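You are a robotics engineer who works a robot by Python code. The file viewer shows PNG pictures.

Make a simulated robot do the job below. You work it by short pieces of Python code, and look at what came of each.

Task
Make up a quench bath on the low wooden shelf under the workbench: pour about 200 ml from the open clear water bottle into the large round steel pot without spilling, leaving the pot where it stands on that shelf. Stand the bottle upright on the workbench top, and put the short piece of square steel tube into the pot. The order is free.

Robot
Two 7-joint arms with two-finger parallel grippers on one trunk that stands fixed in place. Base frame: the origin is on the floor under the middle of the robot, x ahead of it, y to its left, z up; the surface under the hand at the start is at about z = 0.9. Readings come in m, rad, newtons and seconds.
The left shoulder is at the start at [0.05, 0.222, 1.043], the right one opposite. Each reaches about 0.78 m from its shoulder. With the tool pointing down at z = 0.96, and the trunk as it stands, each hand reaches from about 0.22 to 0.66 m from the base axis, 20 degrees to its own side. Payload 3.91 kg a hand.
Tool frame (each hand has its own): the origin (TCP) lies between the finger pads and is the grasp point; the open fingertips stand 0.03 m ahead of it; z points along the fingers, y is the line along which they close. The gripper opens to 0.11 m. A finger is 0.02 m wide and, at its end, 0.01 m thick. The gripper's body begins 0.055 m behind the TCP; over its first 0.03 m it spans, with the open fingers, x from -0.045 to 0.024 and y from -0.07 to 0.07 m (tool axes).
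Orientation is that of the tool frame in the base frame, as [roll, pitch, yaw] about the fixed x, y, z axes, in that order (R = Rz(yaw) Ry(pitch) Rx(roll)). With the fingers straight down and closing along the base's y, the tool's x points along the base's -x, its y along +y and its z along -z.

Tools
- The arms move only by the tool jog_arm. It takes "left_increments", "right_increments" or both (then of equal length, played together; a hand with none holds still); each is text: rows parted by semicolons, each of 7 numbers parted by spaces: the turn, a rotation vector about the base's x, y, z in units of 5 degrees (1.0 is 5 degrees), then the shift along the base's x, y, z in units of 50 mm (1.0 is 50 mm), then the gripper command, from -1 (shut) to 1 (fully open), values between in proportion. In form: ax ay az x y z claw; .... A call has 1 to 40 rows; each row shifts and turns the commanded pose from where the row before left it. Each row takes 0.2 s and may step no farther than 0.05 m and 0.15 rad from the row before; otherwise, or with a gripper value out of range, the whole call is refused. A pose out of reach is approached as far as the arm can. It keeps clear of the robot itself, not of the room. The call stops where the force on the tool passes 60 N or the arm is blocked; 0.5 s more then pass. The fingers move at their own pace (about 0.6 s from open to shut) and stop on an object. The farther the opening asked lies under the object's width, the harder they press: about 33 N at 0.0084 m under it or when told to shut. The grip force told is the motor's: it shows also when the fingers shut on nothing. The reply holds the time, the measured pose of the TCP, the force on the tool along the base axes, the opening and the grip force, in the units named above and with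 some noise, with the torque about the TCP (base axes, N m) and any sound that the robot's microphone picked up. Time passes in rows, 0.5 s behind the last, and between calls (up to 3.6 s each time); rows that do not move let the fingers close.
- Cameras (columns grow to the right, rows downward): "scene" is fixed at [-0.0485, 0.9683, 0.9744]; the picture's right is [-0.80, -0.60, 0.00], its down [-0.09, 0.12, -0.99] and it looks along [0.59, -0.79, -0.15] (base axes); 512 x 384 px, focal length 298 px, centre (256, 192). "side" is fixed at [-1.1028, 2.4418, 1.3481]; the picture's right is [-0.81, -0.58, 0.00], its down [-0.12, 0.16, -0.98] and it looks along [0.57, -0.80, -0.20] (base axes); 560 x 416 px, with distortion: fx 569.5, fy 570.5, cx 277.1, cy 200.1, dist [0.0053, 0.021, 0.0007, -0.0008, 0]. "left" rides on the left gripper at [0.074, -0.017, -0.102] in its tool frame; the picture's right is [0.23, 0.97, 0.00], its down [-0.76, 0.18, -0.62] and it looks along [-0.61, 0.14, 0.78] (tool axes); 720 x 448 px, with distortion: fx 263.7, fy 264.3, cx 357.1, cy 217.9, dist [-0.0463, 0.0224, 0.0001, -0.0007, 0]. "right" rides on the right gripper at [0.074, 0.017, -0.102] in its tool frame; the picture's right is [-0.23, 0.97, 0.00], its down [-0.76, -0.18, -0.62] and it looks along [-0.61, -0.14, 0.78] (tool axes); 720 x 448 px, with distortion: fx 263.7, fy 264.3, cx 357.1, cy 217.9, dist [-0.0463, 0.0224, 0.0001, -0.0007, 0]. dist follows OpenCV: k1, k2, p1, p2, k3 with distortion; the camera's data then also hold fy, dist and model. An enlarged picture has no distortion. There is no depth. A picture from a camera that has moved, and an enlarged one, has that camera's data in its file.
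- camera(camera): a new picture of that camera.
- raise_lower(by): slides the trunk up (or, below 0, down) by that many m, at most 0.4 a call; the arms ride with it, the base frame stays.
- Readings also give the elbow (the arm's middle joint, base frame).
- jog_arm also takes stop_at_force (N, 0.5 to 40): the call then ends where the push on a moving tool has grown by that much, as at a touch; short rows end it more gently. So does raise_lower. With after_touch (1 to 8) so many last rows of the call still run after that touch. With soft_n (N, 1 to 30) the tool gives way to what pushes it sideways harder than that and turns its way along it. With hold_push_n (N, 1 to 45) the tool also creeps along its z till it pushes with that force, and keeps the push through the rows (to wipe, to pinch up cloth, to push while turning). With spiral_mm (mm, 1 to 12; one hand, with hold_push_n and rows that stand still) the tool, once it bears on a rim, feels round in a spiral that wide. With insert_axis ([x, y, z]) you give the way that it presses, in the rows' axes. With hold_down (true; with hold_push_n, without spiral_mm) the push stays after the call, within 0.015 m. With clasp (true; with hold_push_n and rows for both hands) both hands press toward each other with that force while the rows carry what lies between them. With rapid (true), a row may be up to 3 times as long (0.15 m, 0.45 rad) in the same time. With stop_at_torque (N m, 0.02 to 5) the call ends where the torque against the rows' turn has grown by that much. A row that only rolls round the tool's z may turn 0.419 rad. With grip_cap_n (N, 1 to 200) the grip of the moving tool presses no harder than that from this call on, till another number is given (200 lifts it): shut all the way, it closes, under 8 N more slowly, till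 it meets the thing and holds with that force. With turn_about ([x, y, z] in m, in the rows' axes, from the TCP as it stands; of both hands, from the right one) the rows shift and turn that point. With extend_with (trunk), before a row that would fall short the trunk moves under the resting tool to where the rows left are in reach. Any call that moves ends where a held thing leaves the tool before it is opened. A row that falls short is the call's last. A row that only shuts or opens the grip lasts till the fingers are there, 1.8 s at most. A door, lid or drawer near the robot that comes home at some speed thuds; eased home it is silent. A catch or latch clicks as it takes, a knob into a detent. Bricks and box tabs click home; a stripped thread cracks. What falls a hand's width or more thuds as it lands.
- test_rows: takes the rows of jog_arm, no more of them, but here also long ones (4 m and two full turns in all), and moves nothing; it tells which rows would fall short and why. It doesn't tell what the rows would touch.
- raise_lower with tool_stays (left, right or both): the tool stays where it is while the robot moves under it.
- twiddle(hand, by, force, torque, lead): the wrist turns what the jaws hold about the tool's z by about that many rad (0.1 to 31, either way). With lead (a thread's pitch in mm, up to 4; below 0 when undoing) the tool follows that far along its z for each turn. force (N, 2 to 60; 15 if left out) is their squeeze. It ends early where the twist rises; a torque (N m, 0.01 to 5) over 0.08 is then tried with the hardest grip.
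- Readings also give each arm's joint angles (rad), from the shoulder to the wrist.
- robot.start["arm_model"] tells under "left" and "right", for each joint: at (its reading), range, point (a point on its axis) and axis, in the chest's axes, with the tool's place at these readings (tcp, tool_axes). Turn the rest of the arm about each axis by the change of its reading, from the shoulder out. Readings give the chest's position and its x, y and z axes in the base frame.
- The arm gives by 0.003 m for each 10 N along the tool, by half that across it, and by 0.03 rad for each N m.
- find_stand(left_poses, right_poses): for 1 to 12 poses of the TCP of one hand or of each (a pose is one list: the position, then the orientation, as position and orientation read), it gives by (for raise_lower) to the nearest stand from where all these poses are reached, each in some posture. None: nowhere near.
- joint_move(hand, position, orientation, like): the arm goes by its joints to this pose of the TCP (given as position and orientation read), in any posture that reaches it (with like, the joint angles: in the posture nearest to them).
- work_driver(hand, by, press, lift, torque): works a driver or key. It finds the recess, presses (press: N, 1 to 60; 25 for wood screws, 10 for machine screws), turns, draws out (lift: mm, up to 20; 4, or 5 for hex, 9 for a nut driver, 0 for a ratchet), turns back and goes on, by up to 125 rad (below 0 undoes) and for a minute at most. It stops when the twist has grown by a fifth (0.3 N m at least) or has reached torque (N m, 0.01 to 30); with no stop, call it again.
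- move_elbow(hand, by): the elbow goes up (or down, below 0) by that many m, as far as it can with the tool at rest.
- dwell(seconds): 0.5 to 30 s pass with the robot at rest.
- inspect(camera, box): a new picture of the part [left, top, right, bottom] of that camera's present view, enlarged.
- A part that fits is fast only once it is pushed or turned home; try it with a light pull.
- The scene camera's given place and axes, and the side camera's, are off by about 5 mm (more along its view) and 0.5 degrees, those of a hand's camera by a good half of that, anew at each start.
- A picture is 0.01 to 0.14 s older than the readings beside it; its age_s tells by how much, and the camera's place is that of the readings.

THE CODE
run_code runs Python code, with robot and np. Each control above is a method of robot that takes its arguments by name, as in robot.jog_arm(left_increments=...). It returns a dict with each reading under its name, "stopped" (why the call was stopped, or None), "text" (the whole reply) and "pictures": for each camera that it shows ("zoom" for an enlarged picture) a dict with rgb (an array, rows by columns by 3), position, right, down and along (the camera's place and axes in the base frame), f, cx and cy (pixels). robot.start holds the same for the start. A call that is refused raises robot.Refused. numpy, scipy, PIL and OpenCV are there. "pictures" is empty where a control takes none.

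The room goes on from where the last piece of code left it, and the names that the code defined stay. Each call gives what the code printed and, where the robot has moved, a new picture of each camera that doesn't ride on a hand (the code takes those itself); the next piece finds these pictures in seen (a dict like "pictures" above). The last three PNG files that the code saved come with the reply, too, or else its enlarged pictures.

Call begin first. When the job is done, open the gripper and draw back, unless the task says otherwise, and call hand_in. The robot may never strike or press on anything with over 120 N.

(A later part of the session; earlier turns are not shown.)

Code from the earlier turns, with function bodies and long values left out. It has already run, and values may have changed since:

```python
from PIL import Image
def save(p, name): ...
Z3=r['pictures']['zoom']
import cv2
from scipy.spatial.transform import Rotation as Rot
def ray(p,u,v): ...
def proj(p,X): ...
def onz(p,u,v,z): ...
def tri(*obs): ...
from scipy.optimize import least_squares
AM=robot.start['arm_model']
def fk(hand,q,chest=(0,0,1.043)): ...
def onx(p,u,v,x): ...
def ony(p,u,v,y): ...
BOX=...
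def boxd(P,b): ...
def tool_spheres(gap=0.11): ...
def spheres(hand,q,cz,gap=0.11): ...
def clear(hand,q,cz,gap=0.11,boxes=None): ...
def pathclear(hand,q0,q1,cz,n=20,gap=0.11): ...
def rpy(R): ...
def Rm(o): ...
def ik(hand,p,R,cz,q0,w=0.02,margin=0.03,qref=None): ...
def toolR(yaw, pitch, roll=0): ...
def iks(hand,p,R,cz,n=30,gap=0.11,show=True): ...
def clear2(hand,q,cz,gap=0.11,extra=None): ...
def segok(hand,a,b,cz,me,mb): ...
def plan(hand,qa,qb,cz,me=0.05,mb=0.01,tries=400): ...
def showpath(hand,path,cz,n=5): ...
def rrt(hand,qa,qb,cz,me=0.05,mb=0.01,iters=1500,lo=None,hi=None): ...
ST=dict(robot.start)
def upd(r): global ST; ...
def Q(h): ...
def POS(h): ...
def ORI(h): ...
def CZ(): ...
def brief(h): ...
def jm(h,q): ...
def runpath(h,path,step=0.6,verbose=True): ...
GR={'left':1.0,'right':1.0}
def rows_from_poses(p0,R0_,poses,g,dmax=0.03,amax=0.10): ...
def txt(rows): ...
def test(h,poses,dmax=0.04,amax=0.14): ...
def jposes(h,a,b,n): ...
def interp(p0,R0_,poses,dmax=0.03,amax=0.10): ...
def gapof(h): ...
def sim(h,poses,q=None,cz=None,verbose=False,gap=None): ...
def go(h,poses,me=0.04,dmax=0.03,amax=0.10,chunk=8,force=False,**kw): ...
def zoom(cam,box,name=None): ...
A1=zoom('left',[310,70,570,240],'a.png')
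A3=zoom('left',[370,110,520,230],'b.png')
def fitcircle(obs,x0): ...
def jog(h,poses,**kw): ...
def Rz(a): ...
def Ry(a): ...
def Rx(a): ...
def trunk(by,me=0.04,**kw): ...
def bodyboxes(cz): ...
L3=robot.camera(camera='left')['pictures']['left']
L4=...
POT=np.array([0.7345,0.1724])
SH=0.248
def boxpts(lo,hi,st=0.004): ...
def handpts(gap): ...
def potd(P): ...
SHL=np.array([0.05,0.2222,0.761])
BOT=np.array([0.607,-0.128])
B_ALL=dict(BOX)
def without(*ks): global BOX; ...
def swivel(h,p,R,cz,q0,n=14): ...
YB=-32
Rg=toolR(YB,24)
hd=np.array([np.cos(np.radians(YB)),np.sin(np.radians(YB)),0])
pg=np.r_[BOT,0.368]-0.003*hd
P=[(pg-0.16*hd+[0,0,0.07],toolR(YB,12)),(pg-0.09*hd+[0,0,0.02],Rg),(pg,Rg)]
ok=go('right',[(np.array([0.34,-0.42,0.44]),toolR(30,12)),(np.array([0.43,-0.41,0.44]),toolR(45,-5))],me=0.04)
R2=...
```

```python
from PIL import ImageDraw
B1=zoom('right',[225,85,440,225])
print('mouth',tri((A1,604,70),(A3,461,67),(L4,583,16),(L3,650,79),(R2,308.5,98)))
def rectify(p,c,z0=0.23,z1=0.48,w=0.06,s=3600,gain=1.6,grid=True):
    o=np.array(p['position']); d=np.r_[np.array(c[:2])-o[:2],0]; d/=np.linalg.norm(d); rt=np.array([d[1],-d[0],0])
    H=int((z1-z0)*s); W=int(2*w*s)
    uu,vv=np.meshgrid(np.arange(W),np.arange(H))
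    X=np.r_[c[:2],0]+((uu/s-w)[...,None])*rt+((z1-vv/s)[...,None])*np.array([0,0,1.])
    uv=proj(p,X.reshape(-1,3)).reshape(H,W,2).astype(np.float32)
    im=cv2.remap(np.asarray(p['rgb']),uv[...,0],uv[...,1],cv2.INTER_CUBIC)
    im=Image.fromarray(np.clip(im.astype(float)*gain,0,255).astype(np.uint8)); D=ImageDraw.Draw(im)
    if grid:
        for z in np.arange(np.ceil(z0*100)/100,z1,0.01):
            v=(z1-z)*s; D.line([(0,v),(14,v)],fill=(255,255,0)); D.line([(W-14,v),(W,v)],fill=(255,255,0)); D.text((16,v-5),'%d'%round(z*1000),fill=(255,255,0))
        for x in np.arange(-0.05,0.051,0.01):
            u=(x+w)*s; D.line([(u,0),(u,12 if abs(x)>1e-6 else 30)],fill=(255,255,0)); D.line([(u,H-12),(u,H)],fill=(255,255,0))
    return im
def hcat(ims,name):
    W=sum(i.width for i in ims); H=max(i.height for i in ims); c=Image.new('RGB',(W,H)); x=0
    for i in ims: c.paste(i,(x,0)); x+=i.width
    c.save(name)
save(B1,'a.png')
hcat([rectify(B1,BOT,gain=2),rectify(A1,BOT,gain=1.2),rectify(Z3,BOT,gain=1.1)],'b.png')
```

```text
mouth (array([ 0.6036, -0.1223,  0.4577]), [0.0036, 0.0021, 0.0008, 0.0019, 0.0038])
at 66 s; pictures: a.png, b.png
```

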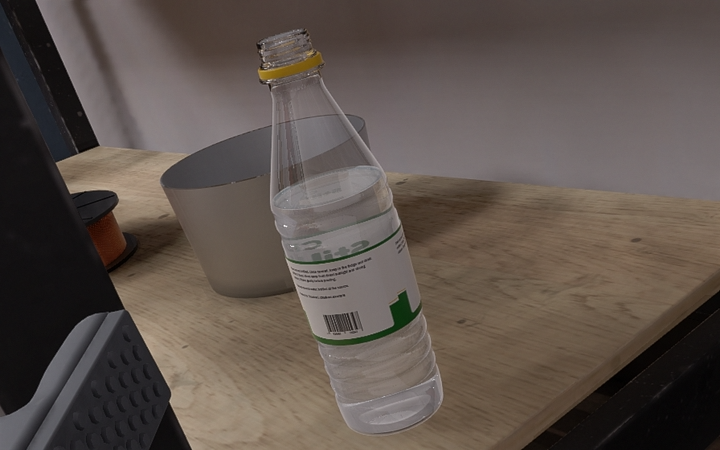

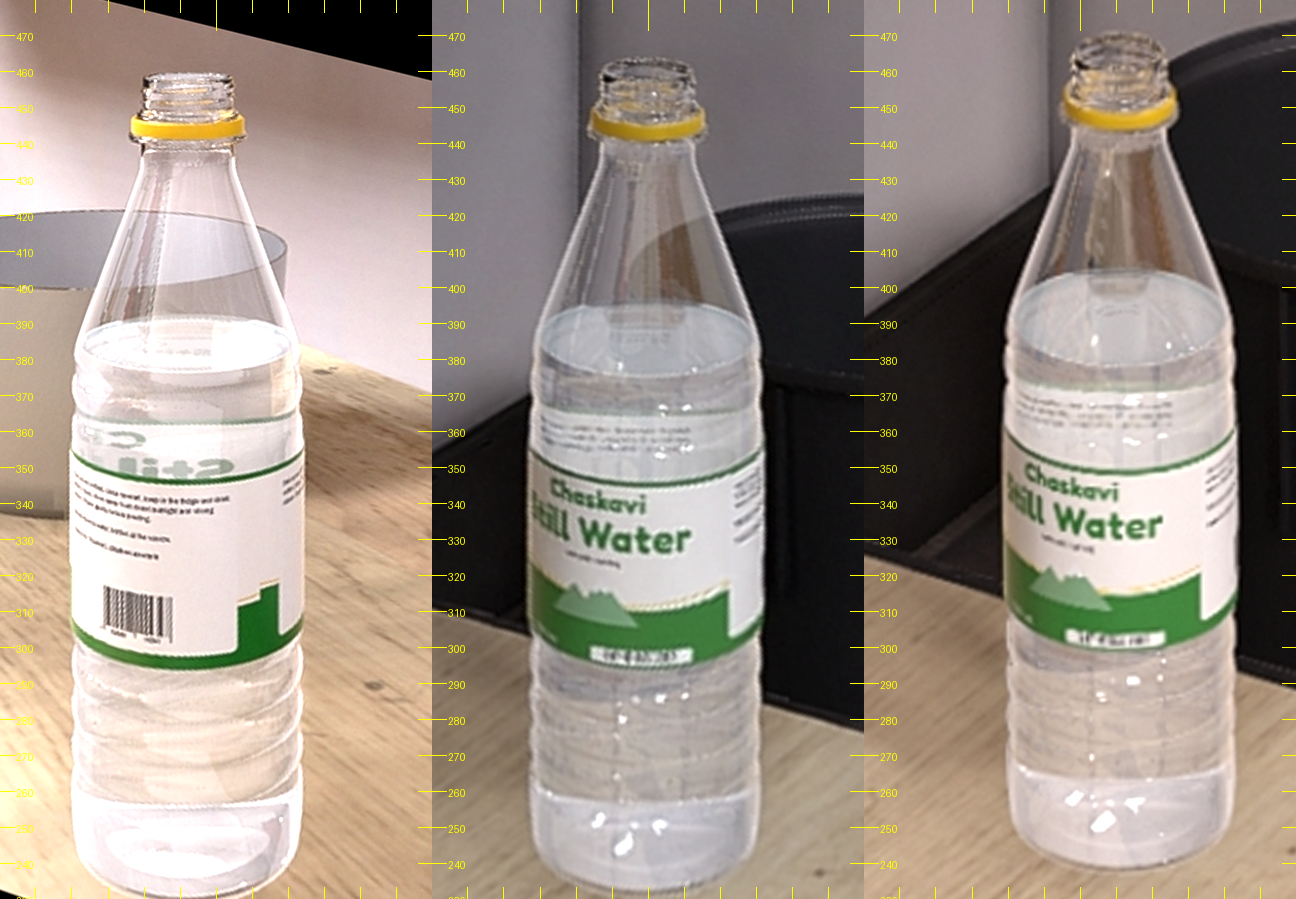

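```python
BOT=np.array([0.6015,-0.120]); B_ALL['bottle']=([BOT[0]-0.033,BOT[1]-0.033,0.25],[BOT[0]+0.033,BOT[1]+0.033,0.46]); without()
pg=np.r_[BOT,0.365]-0.003*hd
ok=go('left',[(pg-0.16*hd+[0,0,0.07],toolR(YB,12)),(pg-0.11*hd+[0,0,0.02],toolR(YB,12))],me=0.02)
if ok:
    L5=robot.camera(camera='left')['pictures']['left']; save(L5,'a.png')
    R3=robot.camera(camera='right')['pictures']['right']; save(R3,'c.png')
    hcat([rectify(L5,BOT,gain=1.5,z0=0.2,s=3000)],'b.png')
```

```text
sim (0.057, 'bottle', 'tool') body 0.011 ikerr 0.0 qend [ 0.77  0.26 -1.64  1.32 -0.91 -0.68 -1.18] | every row is in reach
left t 69.5 pos [ 0.5073 -0.0569  0.3847] z [ 0.831 -0.518 -0.202] x [ 0.171 -0.108  0.979] F [1.1, 0.1, -0.6] gap 0.1095 gf 0.1 q [ 0.78  0.27 -1.65  1.33 -0.91 -0.69 -1.17] el [0.2537, 0.2829, 0.5514] cz 0.7598 stopped None
clear (0.06, 'bottle', 'tool')
at 69 s; pictures: scene, side, a.png, c.png, b.png
```

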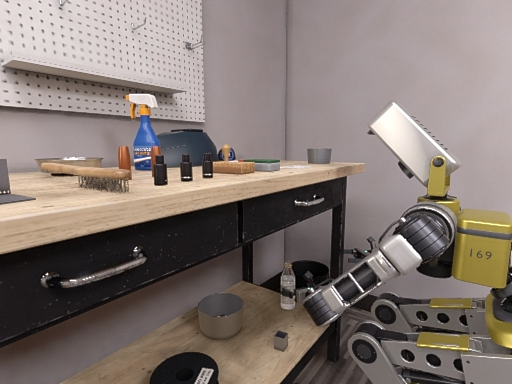

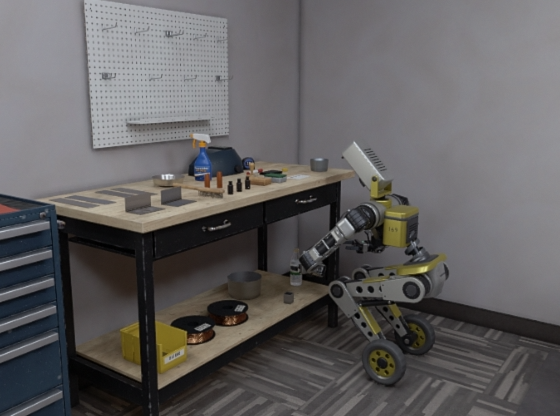

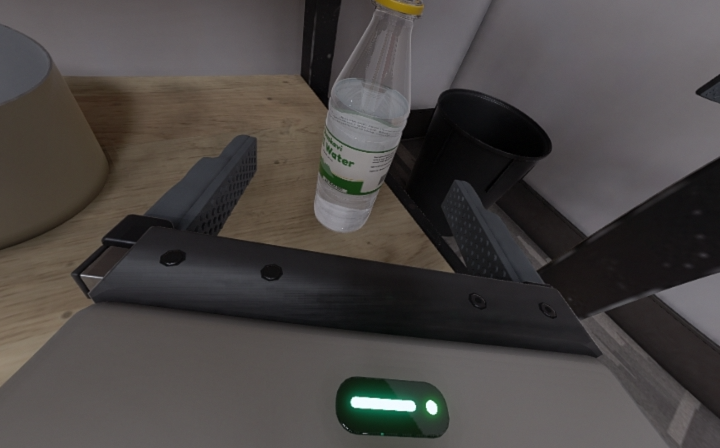

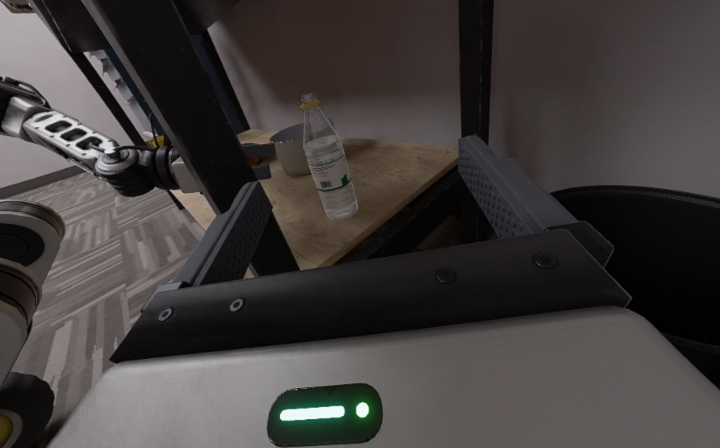

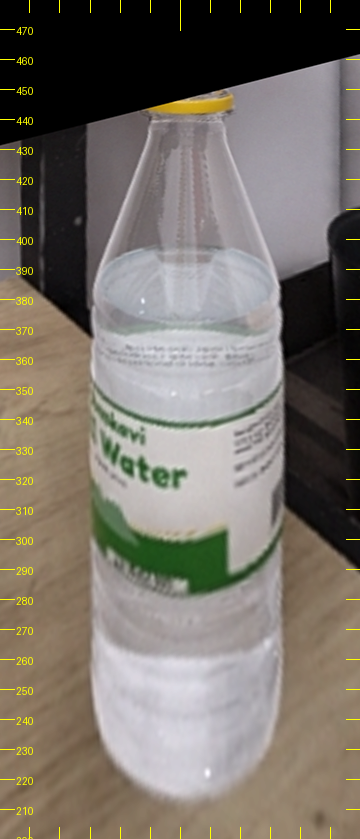

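```python
BOT=np.array([0.600,-0.1225]); Rg=toolR(YB,22); pg=np.r_[BOT,0.362]-0.002*hd
print('wrist',np.linalg.norm(pg-0.19*Rg[:,2]-SHL))
without('bottle')
ok=go('left',[(pg-0.08*hd+[0,0,0.005],Rg)],me=0.03)
def weigh(h,s=4,n=1):
    out=[]
    for i in range(n):
        r=upd(robot.dwell(seconds=s)); out.append(r[h+'_force']+r[h+'_torque'])
    out=np.array(out); print(out); return out.mean(0)
W0=weigh('left',4,3); print(ST['text'])
if ok: ok=go('left',[(pg,Rg)],me=0.03,dmax=0.015,stop_at_force=6)
L6=robot.camera(camera='left')['pictures']['left']; save(L6,'a.png')
save(zoom('right',[225,85,440,225]),'b.png')
```

```text
wrist 0.5737942840215502
sim (0.071, 'leg', 'tool') body 0.031 ikerr 0.0 qend [ 0.88  0.16 -1.71  1.2  -0.54 -0.61 -1.36] | every row is in reach
left t 70.4 pos [ 0.5288 -0.0804  0.368 ] z [ 0.787 -0.488 -0.378] x [ 0.32  -0.201  0.926] F [0.5, 0.3, -0.6] gap 0.1095 gf 0.0 q [ 0.87  0.16 -1.69  1.2  -0.53 -0.61 -1.39] el [0.2764, 0.2503, 0.5661] cz 0.7598 stopped None
clear (0.069, 'leg', 'tool')
[[ 0.5  -0.7   0.3   0.   -0.03  0.04]
 [ 0.1  -0.7  -0.4   0.02 -0.03  0.02]
 [-0.4   0.   -0.2  -0.01 -0.01 -0.02]]
t: 82.4
left_position: [0.5289, -0.0801, 0.3683]
left_orientation: [-3.137, -1.185, -0.56]
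left_force: [-0.4, 0.0, -0.2]
left_mean force: [0.06, -0.13, -0.07]
left_torque: [-0.01, -0.01, -0.02]
left_finger_gap: 0.1095
left_gripper_force: 0.1
left_joint angles: [0.873, 0.159, -1.689, 1.203, -0.527, -0.611, -1.386]
left_elbow: [0.2764, 0.2503, 0.5661]
right_position: [0.4299, -0.4097, 0.4397]
right_orientation: [0.011, -1.483, -2.367]
right_force: [0.5, 0.5, -0.2]
right_mean force: [-0.06, 0.06, -0.04]
right_torque: [0.0, 0.05, 0.01]
right_finger_gap: 0.1099
right_gripper_force: 0.1
right_joint angles: [0.171, 1.089, -0.778, 1.052, -2.876, -1.21, 0.744]
right_elbow: [0.0899, -0.4829, 0.6137]
trunk travel left (down, up): [-0.002, 0.48]
chest position: [0.0006, 0.0003, 0.7598]
chest axes: [[1.0, 0.0, 0.0], [0.0, 1.0, 0.0], [0.0, 0.0, 1.0]]
stops so far: 1, the hardest at 65 N
sim (0.068, 'leg', 'tool') body 0.013 ikerr 0.0001 qend [ 0.9  -0.17 -1.61  0.57 -0.76 -0.31 -1.14] | every row is in reach
left t 86.0 pos [ 0.5985 -0.1214  0.3596] z [ 0.784 -0.494 -0.377] x [ 0.318 -0.202  0.926] F [-1.0, -0.6, -0.1] gap 0.1095 gf 0.1 q [ 0.89 -0.18 -1.58  0.55 -0.82 -0.28 -1.12] el [0.2744, 0.1491, 0.5741] cz 0.7598 stopped None
clear (0.07, 'leg', 'tool')
at 86 s; pictures: scene, side, a.png, b.png
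```

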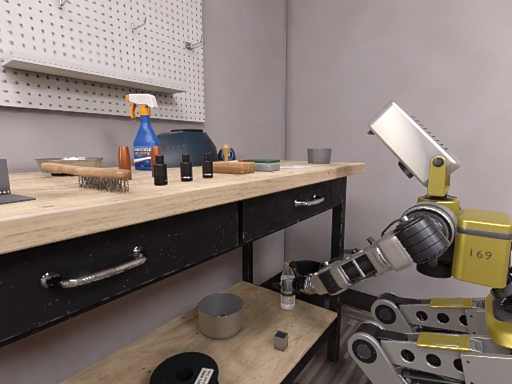

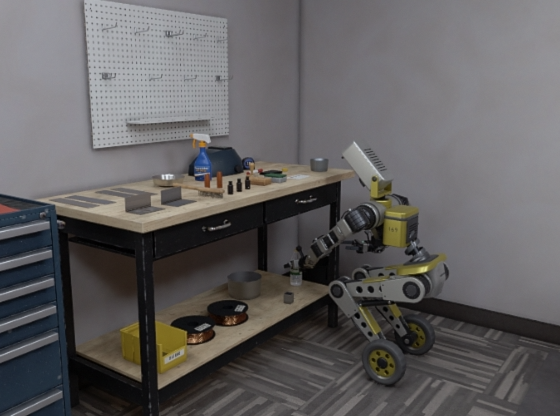

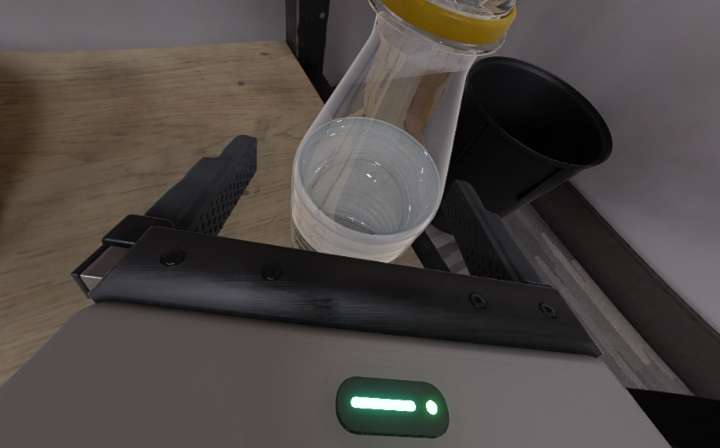

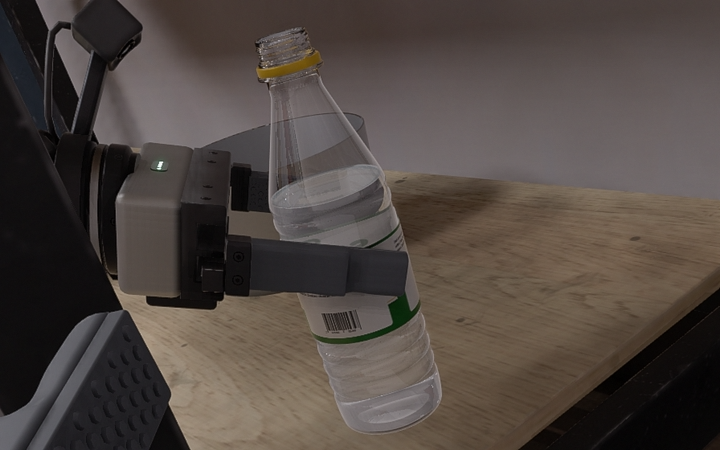

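```python
def tool_spheres(gap=0.11):
    L=[]
    for s in (-1,1):
        for z in (0.022,0.005,-0.015,-0.035): L.append((0,s*(gap/2+0.007),z,0.012))
    for y in (-0.05,-0.025,0,0.025,0.05):
        L.append((-0.025,y,-0.075,0.026)); L.append((0.004,y,-0.075,0.026))
    L+= [(0,0,-0.115,0.05),(0.088,0.0,-0.115,0.038),(0.05,0,-0.13,0.035)]
    return np.array(L)
def grip(h,g,cap=None,n=1):
    GR[h]=g; kw={} if cap is None else dict(grip_cap_n=cap)
    r=upd(robot.jog_arm(**{h+'_increments':txt([np.r_[np.zeros(6),g]]*n)},**kw)); brief(h); return r
def weigh(h,s=4,n=1):
    out=[]
    for i in range(n):
        r=upd(robot.dwell(seconds=s)); out.append(r[h+'_mean force'])
    out=np.array(out); print('mean force',out.tolist()); return out.mean(0)
grip('left',-1,cap=16); grip('left',-1,n=3)
if 0.055<gapof('left')<0.07:
    ok=go('left',[(POS('left')+[-0.003,0.002,0.03],Rg)],me=0.03,dmax=0.008)
    W1=weigh('left',10,3); brief('left')
save(zoom('right',[225,75,440,215]),'b.png')
```

```text
left t 88.5 pos [ 0.5985 -0.1231  0.3606] z [ 0.783 -0.495 -0.377] x [ 0.318 -0.202  0.926] F [0.2, -1.3, -0.7] gap 0.062 gf 13.1 q [ 0.89 -0.18 -1.58  0.55 -0.82 -0.28 -1.12] el [0.2753, 0.1497, 0.5784] cz 0.7598 stopped None
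left t 89.2 pos [ 0.5985 -0.1231  0.3606] z [ 0.783 -0.495 -0.377] x [ 0.318 -0.202  0.926] F [-0.9, -0.4, 0.4] gap 0.062 gf 13.1 q [ 0.89 -0.18 -1.58  0.55 -0.82 -0.28 -1.12] el [0.2753, 0.1497, 0.5784] cz 0.7598 stopped None
sim (0.068, 'leg', 'tool') body 0.019 ikerr 0.0001 qend [ 0.97 -0.08 -1.68  0.8  -0.46 -0.41 -1.35] | every row is in reach
left t 90.4 pos [ 0.5957 -0.1199  0.391 ] z [ 0.787 -0.491 -0.374] x [ 0.319 -0.195  0.928] F [-0.4, -0.2, -3.8] gap 0.0619 gf 14.0 q [ 0.96 -0.08 -1.65  0.8  -0.47 -0.4  -1.37] el [0.2911, 0.1825, 0.588] cz 0.7598 stopped None
clear (0.069, 'leg', 'tool')
mean force [[0.08, 0.1, -4.17], [0.01, 0.09, -4.17], [-0.01, 0.04, -4.14]]
left t 120.4 pos [ 0.5961 -0.1197  0.391 ] z [ 0.787 -0.491 -0.373] x [ 0.319 -0.194  0.928] F [-0.2, 0.3, -4.6] gap 0.0619 gf 13.1 q [ 0.96 -0.08 -1.65  0.79 -0.48 -0.4  -1.36] el [0.2911, 0.1825, 0.588] cz 0.7598 stopped None
at 120 s; pictures: scene, side, b.png
```

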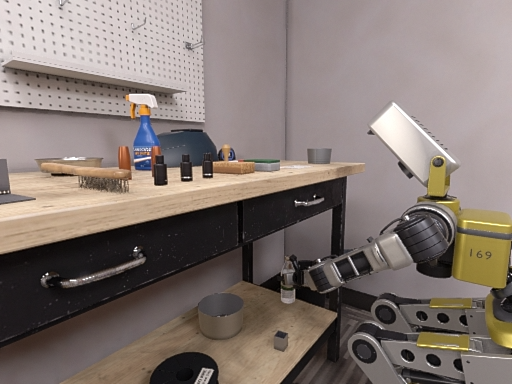

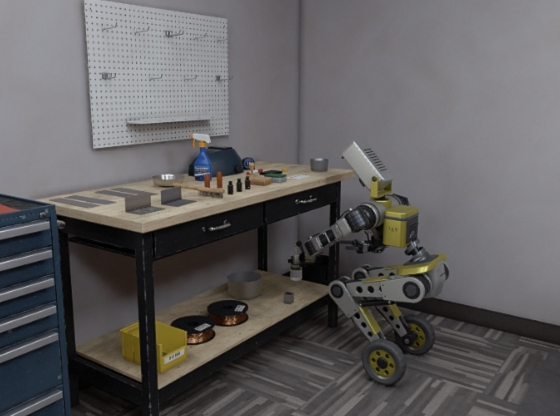

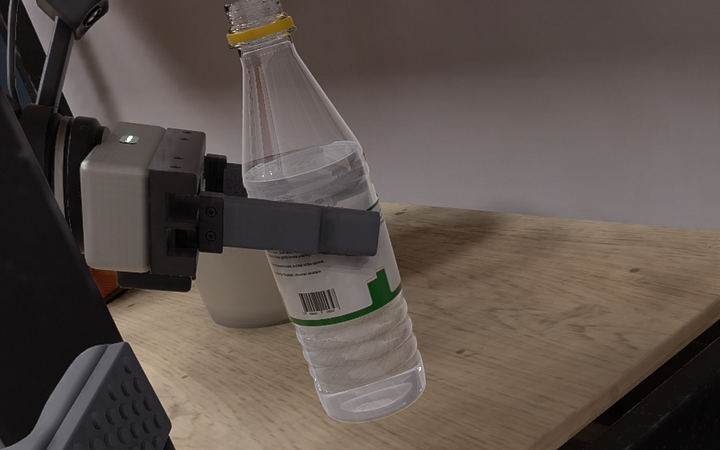

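```python
R2g=toolR(-12,22); B2=np.array([0.577,-0.015])
ok=go('left',[(np.r_[B2,0.385],R2g)],me=0.03,dmax=0.012,amax=0.05,chunk=20)
if ok:
    ok=go('left',[(np.r_[B2,0.366],R2g)],me=0.03,dmax=0.008)
    r=jog('left',[(np.r_[B2,0.357],R2g)],dmax=0.002,stop_at_force=3); brief('left')
    weigh('left',2)
save(zoom('right',[195,85,410,225]),'b.png')
```

```text
sim (0.059, 'pot', 'tool') body 0.031 ikerr 0.0 qend [ 0.89  0.18 -1.61  1.19 -0.4  -0.86 -1.4 ] | every row is in reach
left t 122.6 pos [ 0.5773 -0.0144  0.3841] z [ 0.904 -0.199 -0.377] x [ 0.368 -0.081  0.926] F [-0.9, -0.2, -4.5] gap 0.0619 gf 14.2 q [ 0.88  0.18 -1.6   1.18 -0.41 -0.85 -1.4 ] el [0.2756, 0.2545, 0.5699] cz 0.7598 stopped None
clear (0.059, 'pot', 'tool')
sim (0.055, 'pot', 'tool') body 0.043 ikerr 0.0 qend [ 0.86  0.15 -1.61  1.1  -0.46 -0.82 -1.35] | every row is in reach
left t 123.6 pos [ 0.5778 -0.0177  0.3662] z [ 0.91  -0.187 -0.371] x [ 0.361 -0.082  0.929] F [0.0, -0.3, -4.1] gap 0.0619 gf 13.5 q [ 0.85  0.13 -1.61  1.09 -0.47 -0.83 -1.35] el [0.2744, 0.2434, 0.5611] cz 0.7598 stopped None
clear (0.057, 'pot', 'tool')
STOPPED stopped in row 5 (left hand): the force on the tool changed by as much as was asked; the commanded pose now lies on the row's line, as far along as the tool got
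left t 125.2 pos [ 0.5758 -0.015   0.3608] z [ 0.908 -0.188 -0.375] x [ 0.367 -0.077  0.927] F [0.3, -1.4, -2.8] gap 0.0619 gf 13.3 q [ 0.84  0.14 -1.61  1.08 -0.48 -0.82 -1.34] el [0.2722, 0.2441, 0.5614] cz 0.7597 stopped stopped in row 5 (left hand): the force on the tool changed by as much as was asked; the commanded pose now lies on the row's line, as far along as the tool got
mean force [[0.05, 0.03, -3.59]]
at 127 s; pictures: scene, side, b.png
```

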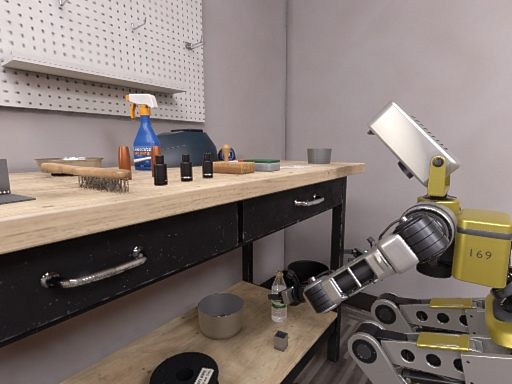

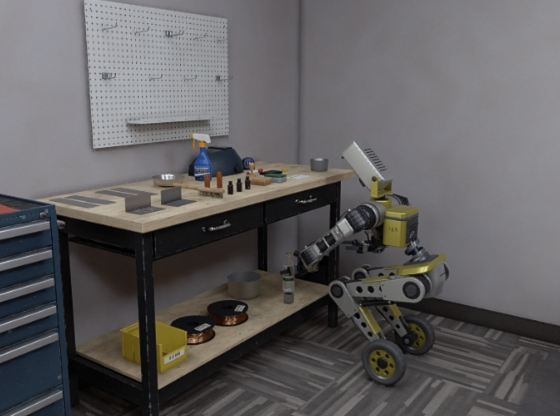

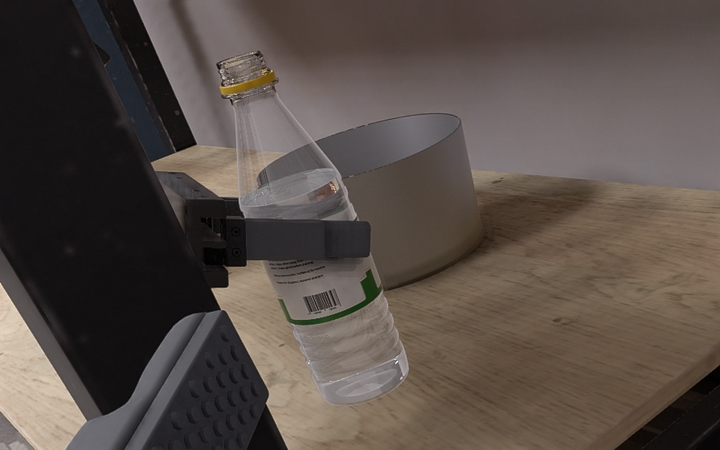

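```python
r=jog('left',[(POS('left')+[0,0,-0.0007],ORI('left'))]); weigh('left',2)
grip('left',0.3,n=2); grip('left',0.85,n=2)
Bc=POS('left')[:2]+0.002*np.array([0.98,-0.2]); print(Bc)
save(zoom('right',[195,85,410,225]),'a.png')
Rh=toolR(-12,0); pg2=np.r_[Bc,0.338]
print(np.linalg.norm(pg2-0.19*Rh[:,2]-SHL))
ok=go('left',[(pg2,Rh)],me=0.02,dmax=0.008,amax=0.05,chunk=20)
B2z=zoom('right',[195,85,410,225],'b.png')
L7=robot.camera(camera='left')['pictures']['left']; save(L7,'c.png')
```

```text
mean force [[0.13, -0.17, -0.74]]
left t 130.5 pos [ 0.576  -0.0151  0.3607] z [ 0.908 -0.19  -0.374] x [ 0.366 -0.078  0.927] F [0.0, 1.0, 0.0] gap 0.0717 gf 0.0 q [ 0.84  0.13 -1.61  1.08 -0.48 -0.82 -1.34] el [0.2728, 0.2444, 0.5594] cz 0.7598 stopped None
left t 131.3 pos [ 0.576  -0.0151  0.3607] z [ 0.908 -0.19  -0.374] x [ 0.366 -0.078  0.927] F [-0.1, 0.0, -1.1] gap 0.1019 gf 0.0 q [ 0.84  0.13 -1.61  1.08 -0.48 -0.82 -1.34] el [0.2728, 0.2444, 0.5594] cz 0.7598 stopped None
[ 0.578  -0.0155]
0.579009113440795
sim (0.036, 'pot', 'tool') body 0.003 ikerr 0.0001 qend [ 0.74 -0.12 -1.81  0.49 -1.12 -0.95 -0.58] | every row is in reach
left t 134.5 pos [ 0.5788 -0.0157  0.3394] z [ 0.978 -0.209 -0.002] x [0.004 0.006 1.   ] F [0.1, -0.7, 0.4] gap 0.1019 gf 0.0 q [ 0.89 -0.22 -2.52  0.48 -0.46 -1.08 -0.42] el [0.2605, 0.1466, 0.5674] cz 0.7621 stopped None
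clear (0.035, 'pot', 'tool')
at 134 s; pictures: scene, side, a.png, b.png, c.png
```

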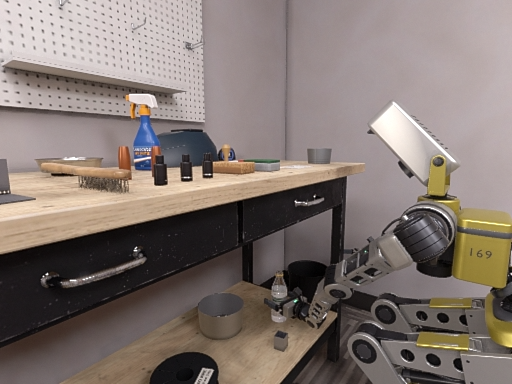

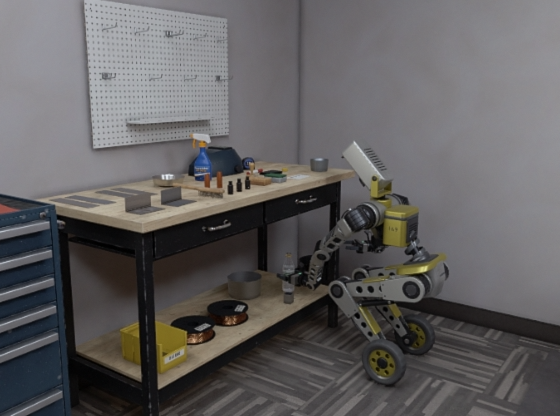

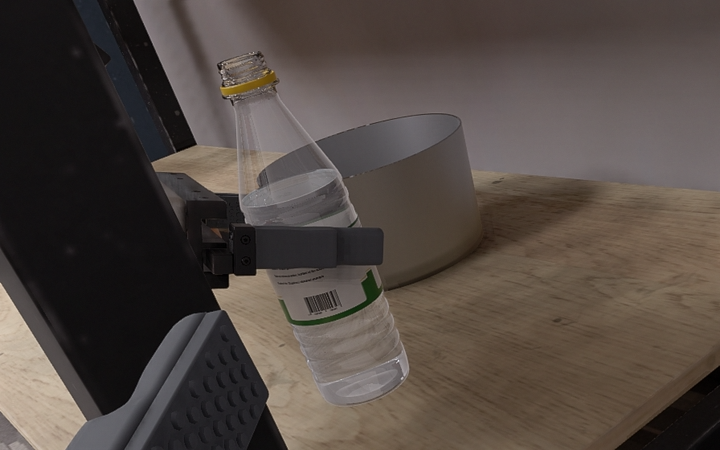

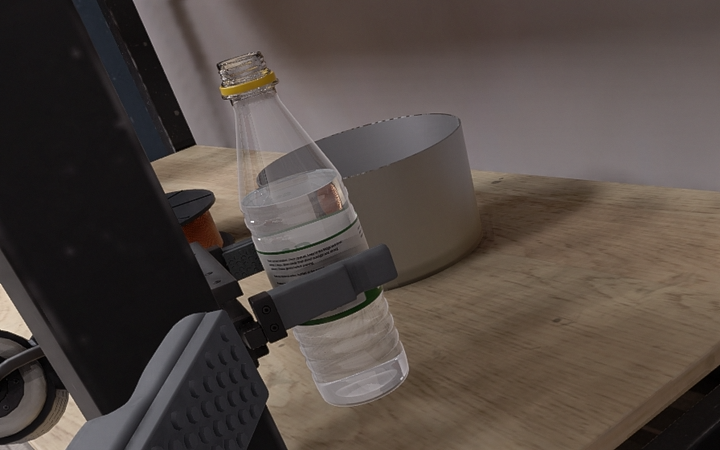

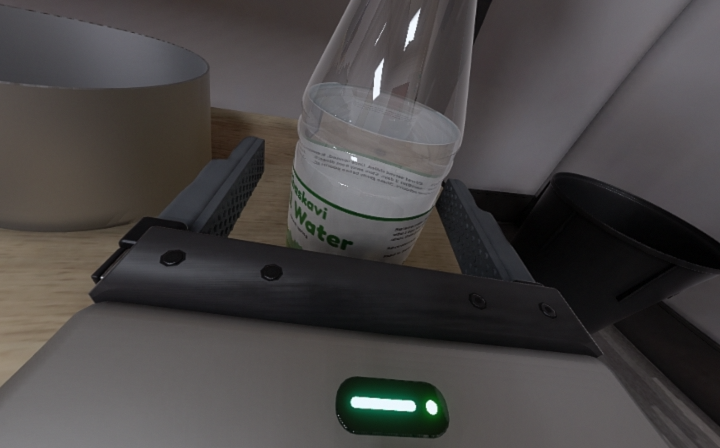

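```python
grip('left',-1,cap=22); grip('left',-1,n=2)
G_R=ORI('left').copy(); G_p=POS('left').copy()
AX=G_R.T@np.array([0,0,1.]); HG=G_p[2]-SH
print('axis in tool',AX,'grasp height',HG)
if 0.055<gapof('left')<0.07:
    ok=go('left',[(POS('left')+[-0.005,0,0.05],ORI('left'))],me=0.02,dmax=0.01)
    W2=weigh('left',10,2); brief('left')
Wz=zoom('left',[270,50,490,190],'a.png')
# retained volume against tilt
def prof(h): return np.interp(h,[0,0.002,0.008,0.132,0.14,0.189,0.21],[0.024,0.027,0.031,0.031,0.029,0.0118,0.0108])
hs=np.linspace(0.001,0.21,420); dh=hs[1]-hs[0]
def Vlev(h): return np.sum(np.pi*prof(hs[hs<h])**2)*dh*1e6
def Vret(phi,over=0.0):
    ph=np.radians(phi); zl=0.21*np.cos(ph)-0.0108*np.sin(ph)+over
    r=prof(hs); d=np.clip((zl-hs*np.cos(ph))/np.sin(ph)/r,-1,1)
    return np.sum(r*r*(np.pi/2+np.arcsin(d)+d*np.sqrt(1-d*d)))*dh*1e6
print('V at 136',Vlev(0.136),'full',Vlev(0.21))
for ph in range(60,96,2): print(ph,round(Vret(ph)),round(Vret(ph,0.002)))
```

```text
left t 136.2 pos [ 0.5786 -0.016   0.3391] z [ 0.978 -0.21  -0.003] x [0.004 0.006 1.   ] F [-0.8, -0.8, 0.0] gap 0.0614 gf 16.5 q [ 0.88 -0.22 -2.52  0.48 -0.46 -1.08 -0.42] el [0.2615, 0.1489, 0.5699] cz 0.7621 stopped None
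left t 136.7 pos [ 0.5786 -0.0161  0.3391] z [ 0.978 -0.21  -0.003] x [0.004 0.006 1.   ] F [0.9, -0.2, 0.3] gap 0.0612 gf 19.6 q [ 0.88 -0.22 -2.52  0.48 -0.46 -1.08 -0.42] el [0.2615, 0.1489, 0.5699] cz 0.7621 stopped None
axis in tool [ 1.      0.0063 -0.0026] grasp height 0.09110000000000001
sim (0.047, 'tube', 'tool') body 0.019 ikerr 0.0 qend [ 1.12 -0.1  -2.46  0.94 -0.39 -1.24 -0.56] | every row is in reach
left t 138.3 pos [ 0.5735 -0.0165  0.3895] z [ 0.978 -0.207 -0.004] x [0.005 0.005 1.   ] F [-0.4, -0.6, -3.6] gap 0.061 gf 18.5 q [ 1.06 -0.04 -2.29  0.94 -0.53 -1.2  -0.64] el [0.3018, 0.1963, 0.6051] cz 0.7623 stopped None
clear (0.063, 'tube', 'tool')
mean force [[-0.08, 0.08, -4.14], [-0.09, 0.03, -4.13]]
left t 158.3 pos [ 0.5736 -0.0165  0.3893] z [ 0.977 -0.211 -0.003] x [0.004 0.004 1.   ] F [-0.5, 0.6, -4.2] gap 0.061 gf 19.2 q [ 1.06 -0.04 -2.3   0.94 -0.53 -1.2  -0.64] el [0.3018, 0.1963, 0.6051] cz 0.7623 stopped None
V at 136 404.4022718831214 full 491.7404434992414
60 481 484
62 478 482
64 474 479
66 469 475
68 462 469
70 453 461
72 442 452
74 428 439
76 409 422
78 383 399
80 348 367
82 308 328
84 264 285
86 219 240
88 174 195
90 131 151
92 90 109
94 55 71
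at 158 s; pictures: scene, side, a.png
```

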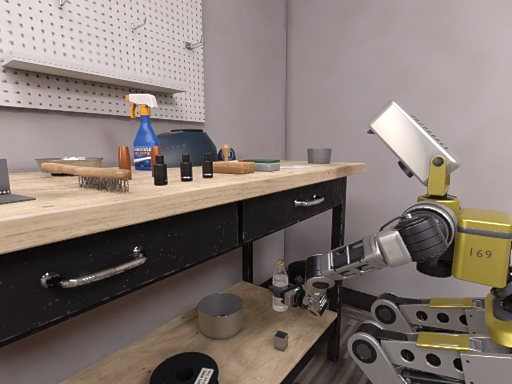

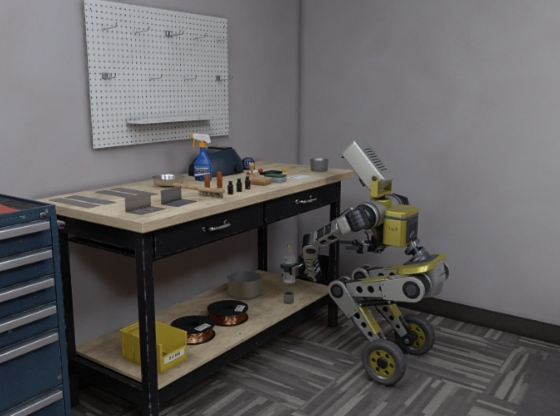

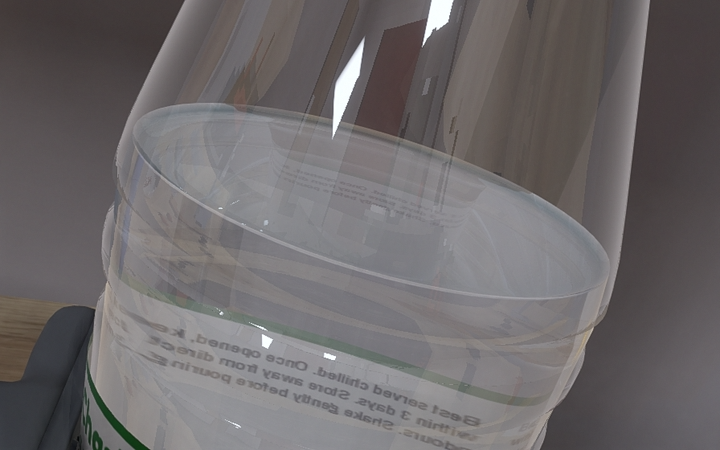

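```python
LM=0.21-HG
ang=np.linspace(0,2*np.pi,24,endpoint=False)
def outer(h): return np.interp(h,[0,0.008,0.134,0.189,0.192,0.2,0.201,0.21],[0.026,0.032,0.032,0.0135,0.017,0.017,0.0135,0.0135])
BP=np.array([[h-HG,outer(h)*np.cos(a),outer(h)*np.sin(a)] for h in np.linspace(0,0.21,43) for a in ang])
HPb=np.vstack([handpts(0.062),boxpts([0.05,-0.05,-0.15],[0.125,0.03,-0.085],0.01)])
ez=np.array([0,0,1.])
def pourR(psi,phi,sig):
    h=np.array([np.cos(np.radians(psi)),np.sin(np.radians(psi)),0]); k=np.cross(ez,h)
    R0_=toolR(psi+90-sig,0); a0=R0_@AX
    v=np.cross(a0,ez); R0_=Rot.from_rotvec(v).as_matrix()@R0_
    return Rot.from_rotvec(k*np.radians(phi)).as_matrix()@R0_,h
def pourpose(lip,psi,phi,sig):
    R,h=pourR(psi,phi,sig); a=R@AX; dn=np.cos(np.radians(phi))*h-np.sin(np.radians(phi))*ez
    return np.array(lip)-0.011*dn-LM*a,R
def lipnow():
    R=ORI('left'); a=R@AX; phi=np.degrees(np.arccos(a[2])); h=np.r_[a[:2],0]; h/=np.linalg.norm(h)+1e-9
    dn=a[2]*h-np.sqrt(1-a[2]**2)*ez
    return POS('left')+LM*a+0.011*dn,phi
PSI,SIG=-65,28
hh=np.array([np.cos(np.radians(PSI)),np.sin(np.radians(PSI))])
LIPXY=POT-0.025*hh; print(LIPXY)
for phi in (30,40,50,60,70,75,80,85,90):
    for z in np.arange(0.37,0.6,0.002):
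        p,R=pourpose(np.r_[LIPXY,z],PSI,phi,SIG)
        db=potd(BP@R.T+p).min(); dh_=potd(HPb@R.T+p).min()
        if min(db,dh_)>0.016: break
    print(phi,round(z,3),p.round(3),round(db,3),round(dh_,3),'wrist',round(np.linalg.norm(p-0.19*R[:,2]-SHL),3),'low',(np.vstack([BP,HPb])@R.T+p)[:,2].min().round(3))
print('spool',[onz(L4,u,v,0.31).round(3) for u,v in [(93,159),(200,150),(100,93),(110,243),(0,120)]])
print(tri((L4,93,159),(L3,263,137)))
```

```text
[0.7239 0.1951]
30 0.538 [0.695 0.258 0.441] 0.017 0.044 wrist 0.537 low 0.349
40 0.488 [0.688 0.272 0.404] 0.018 0.016 wrist 0.548 low 0.317
50 0.484 [0.682 0.284 0.416] 0.04 0.017 wrist 0.535 low 0.337
60 0.46 [0.678 0.293 0.41 ] 0.043 0.017 wrist 0.534 low 0.341
70 0.412 [0.675 0.3   0.382] 0.016 0.02 wrist 0.548 low 0.324
75 0.406 [0.674 0.302 0.386] 0.017 0.027 wrist 0.546 low 0.328
80 0.398 [0.674 0.303 0.388] 0.017 0.033 wrist 0.546 low 0.33
85 0.392 [0.673 0.303 0.393] 0.018 0.038 wrist 0.546 low 0.334
90 0.384 [0.674 0.303 0.395] 0.017 0.042 wrist 0.547 low 0.338
spool [array([0.594, 0.468, 0.31 ]), array([0.588, 0.366, 0.31 ]), array([0.691, 0.464, 0.31 ]), array([0.493, 0.452, 0.31 ]), array([0.655, 0.541, 0.31 ])]
(array([0.6002, 0.4722, 0.3022]), [0.0002, 0.0002])
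at 158 s; pictures: none, as the robot has not moved
```

```python
B_ALL['spool']=([0.49,0.365,0.25],[0.71,0.85,0.312]); B_ALL.pop('bottle'); without('pot')
def lipz(phi): return np.interp(phi,[0,30,40,50,60,65,70,75,80,85,90],[0.59,0.56,0.53,0.50,0.468,0.445,0.422,0.408,0.400,0.394,0.387])
def PP(phi): return pourpose(np.r_[LIPXY,lipz(phi)],PSI,phi,SIG)
def loadclear(poses,h='left'):
    w=9; wb=9
    for p,R in interp(POS(h),ORI(h),poses,0.01,0.04):
        W=np.vstack([BP,HPb])@R.T+p; w=min(w,potd(W).min())
        Wb=BP@R.T+p
        for k,b in BOX.items():
            if k!='pot': wb=min(wb,boxd(Wb,b).min())
    return round(w,3),round(wb,3)
Rup=pourR(PSI,0,SIG)[0]
P=[(np.array([0.55,0.01,0.47]),toolR(-10,0)),(np.array([0.57,0.26,0.48]),Rup),(np.array([0.63,0.27,0.48]),pourR(PSI,10,SIG)[0])]+[PP(f) for f in (30,40,50,55)]
lc=loadclear(P); print(lc)
Pall=P+[PP(f) for f in (60,65,70,75,80,85,90)]
print(loadclear(Pall),sim('left',Pall),test('left',Pall)['text'])
if min(lc)>0.02:
    ok=go('left',P[:2],me=0.04,dmax=0.018,amax=0.05,chunk=30)
    if ok: W3=weigh('left',10,1); ok=go('left',P[2:],me=0.04,dmax=0.012,amax=0.05,chunk=30)
    print(lipnow()); weigh('left',6)
    save(robot.camera(camera='left')['pictures']['left'],'a.png')
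    Rz1=zoom('right',[215,80,385,190],'b.png')
    Sz1=zoom('scene',[160,250,290,350],'c.png')
```

```text
(np.float64(0.027), np.float64(0.044))
(np.float64(0.015), np.float64(0.022)) ((-0.004, 'apron', 'fore'), 0.038, 0.0, array([ 1.4021,  0.27  , -2.5556,  0.886 ,  0.453 , -0.7261, -2.3701])) every row is in reach
sim (0.014, 'apron', 'upper') body 0.038 ikerr 0.0 qend [ 1.44  0.7  -2.45  1.6  -0.69 -1.25 -0.54] | every row is in reach
NOT RUN
(array([ 0.5725, -0.0276,  0.5082]), np.float64(0.06688577702932376))
mean force [[0.11, 0.03, -4.12]]
at 164 s; pictures: scene, side, a.png, b.png, c.png
```

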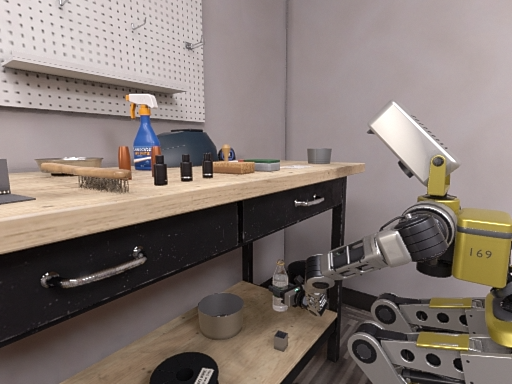

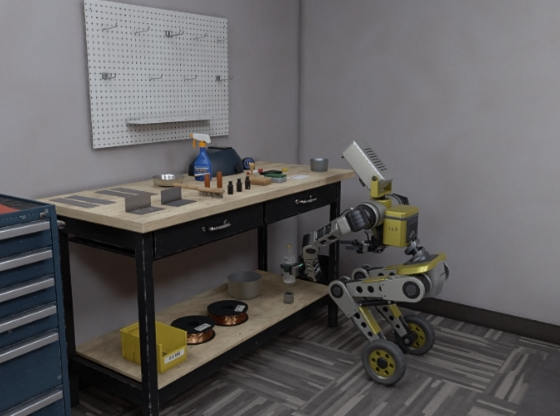

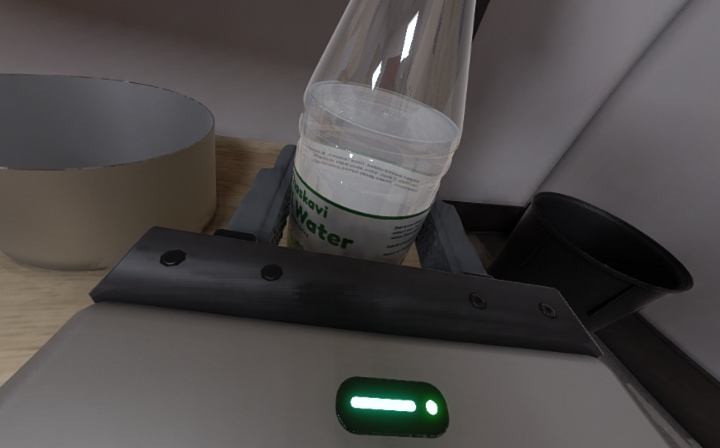

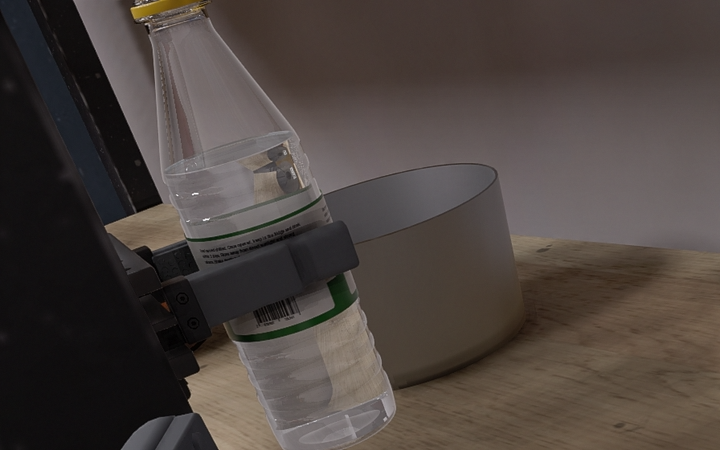

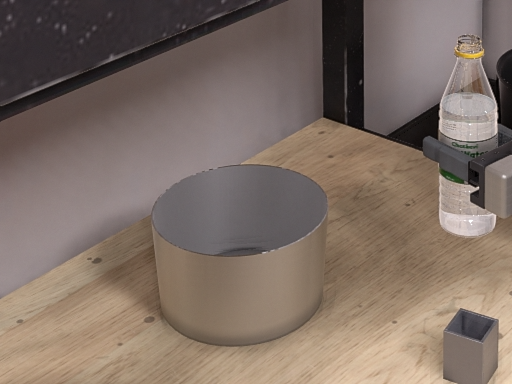

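```python
p,R=PP(86); print('pour'); swivel('left',p,R,CZ(),[1.0,0.3,-1.5,0.8,-0.5,-0.7,-2.0],8)
print('upright'); swivel('left',np.array([0.57,0.26,0.48]),Rup,CZ(),[1.0,0.3,-1.5,1.5,-1.0,-0.9,-0.5],8)
print('mid'); swivel('left',np.array([0.56,0.03,0.44]),toolR(-10,0),CZ(),[1.0,0.3,-1.5,1.5,-1.0,-0.9,-0.5],8)
```

```text
pour
[ 1.35  0.34 -2.4   0.89  0.33 -0.73 -2.36] [0.33 0.31 0.69] (0.011, 'apron', 'upper') 0.068
[ 1.18  0.45 -1.91  0.89  0.12 -0.77 -2.65] [0.3  0.33 0.65] (0.05, 'apron', 'upper') 0.074
[ 0.98  0.46 -1.43  0.89 -0.07 -0.78 -2.92] [0.28 0.34 0.61] (0.061, 'spool', 'tool') 0.073
[ 0.64  0.23 -0.46  0.89  2.66  0.66 -0.37] [0.24 0.28 0.54] (0.061, 'spool', 'tool') 0.053
[ 0.6   0.02  0.03  0.89  2.47  0.54 -0.71] [0.23 0.23 0.53] (0.061, 'spool', 'tool') 0.032
[ 0.66 -0.2   0.51  0.89  2.34  0.38 -1.09] [0.24 0.17 0.54] (0.061, 'spool', 'tool') 0.017
[ 0.8  -0.35  1.    0.89  2.39  0.23 -1.61] [0.26 0.14 0.57] (0.061, 'spool', 'tool') 0.007
upright
[ 1.42  0.72 -2.4   1.6  -0.71 -1.23 -0.57] [0.28 0.41 0.71] (0.048, 'apron', 'upper') 0.096
[ 1.42  0.72 -2.4   1.6   2.43  1.23  2.58] [0.28 0.41 0.71] (0.048, 'apron', 'upper') 0.096
[ 1.11  0.87 -1.91  1.6  -0.87 -1.04 -0.77] [0.23 0.44 0.66] (0.105, 'apron', 'upper') 0.099
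[ 1.11  0.87 -1.91  1.6   2.27  1.04  2.37] [0.23 0.44 0.66] (0.105, 'apron', 'upper') 0.099
[ 0.76  0.89 -1.43  1.6  -0.99 -0.86 -0.94] [0.19 0.44 0.62] (0.119, 'apron', 'tool') 0.099
[ 0.76  0.89 -1.43  1.6   2.15  0.86  2.2 ] [0.19 0.44 0.62] (0.119, 'apron', 'tool') 0.099
[ 0.43  0.8  -0.94  1.6  -1.09 -0.65 -1.12] [0.15 0.42 0.57] (0.119, 'apron', 'tool') 0.091
[ 0.43  0.8  -0.94  1.6   2.05  0.65  2.02] [0.15 0.42 0.57] (0.119, 'apron', 'tool') 0.091
[ 0.17  0.56 -0.46  1.6  -1.13 -0.35 -1.42] [0.11 0.37 0.51] (0.119, 'apron', 'tool') 0.071
[ 0.17  0.56 -0.46  1.6   2.01  0.35  1.72] [0.11 0.37 0.51] (0.119, 'apron', 'tool') 0.071
[ 0.07  0.13  0.03  1.6  -2.4   0.13 -0.6 ] [0.09 0.26 0.47] (0.119, 'apron', 'tool') 0.002
[ 0.07  0.13  0.03  1.6   0.74 -0.13  2.54] [0.09 0.26 0.47] (0.119, 'apron', 'tool') 0.002
[ 0.2  -0.32  0.51  1.6  -2.03  0.55 -1.47] [0.12 0.14 0.49] (0.119, 'apron', 'tool') -0.023
[ 0.2  -0.32  0.51  1.6   1.12 -0.55  1.67] [0.12 0.14 0.49] (0.119, 'apron', 'tool') -0.023
mid
[ 1.29  0.1  -2.4   1.34 -0.4  -1.38 -0.67] [0.33 0.24 0.66] (0.021, 'apron', 'upper') 0.047
[ 1.29  0.1  -2.4   1.34  2.74  1.38  2.47] [0.33 0.24 0.66] (0.021, 'apron', 'upper') 0.047
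[ 1.01  0.29 -1.91  1.34 -0.74 -1.2  -0.96] [0.29 0.29 0.6 ] (0.091, 'tube', 'tool') 0.055
[ 1.01  0.29 -1.91  1.34  2.4   1.2   2.18] [0.29 0.29 0.6 ] (0.091, 'tube', 'tool') 0.055
[ 0.69  0.32 -1.43  1.34 -1.02 -0.96 -1.19] [0.24 0.3  0.54] (0.091, 'tube', 'tool') 0.021
[ 0.69  0.32 -1.43  1.34  2.12  0.96  1.96] [0.24 0.3  0.54] (0.091, 'tube', 'tool') 0.021
[ 0.4   0.2  -0.94  1.34 -1.3  -0.66 -1.36] [0.17 0.27 0.49] (0.091, 'tube', 'tool') -0.018
[ 0.39  0.2  -0.94  1.34  1.84  0.66  1.78] [0.17 0.27 0.49] (0.091, 'tube', 'tool') -0.019
[ 0.16 -0.08 -0.46  1.34 -1.72 -0.29 -1.41] [0.12 0.19 0.47] (0.091, 'tube', 'tool') -0.036
[ 0.16 -0.08 -0.46  1.34  1.42  0.29  1.73] [0.12 0.19 0.47] (0.091, 'tube', 'tool') -0.036
at 164 s; pictures: none, as the robot has not moved
```

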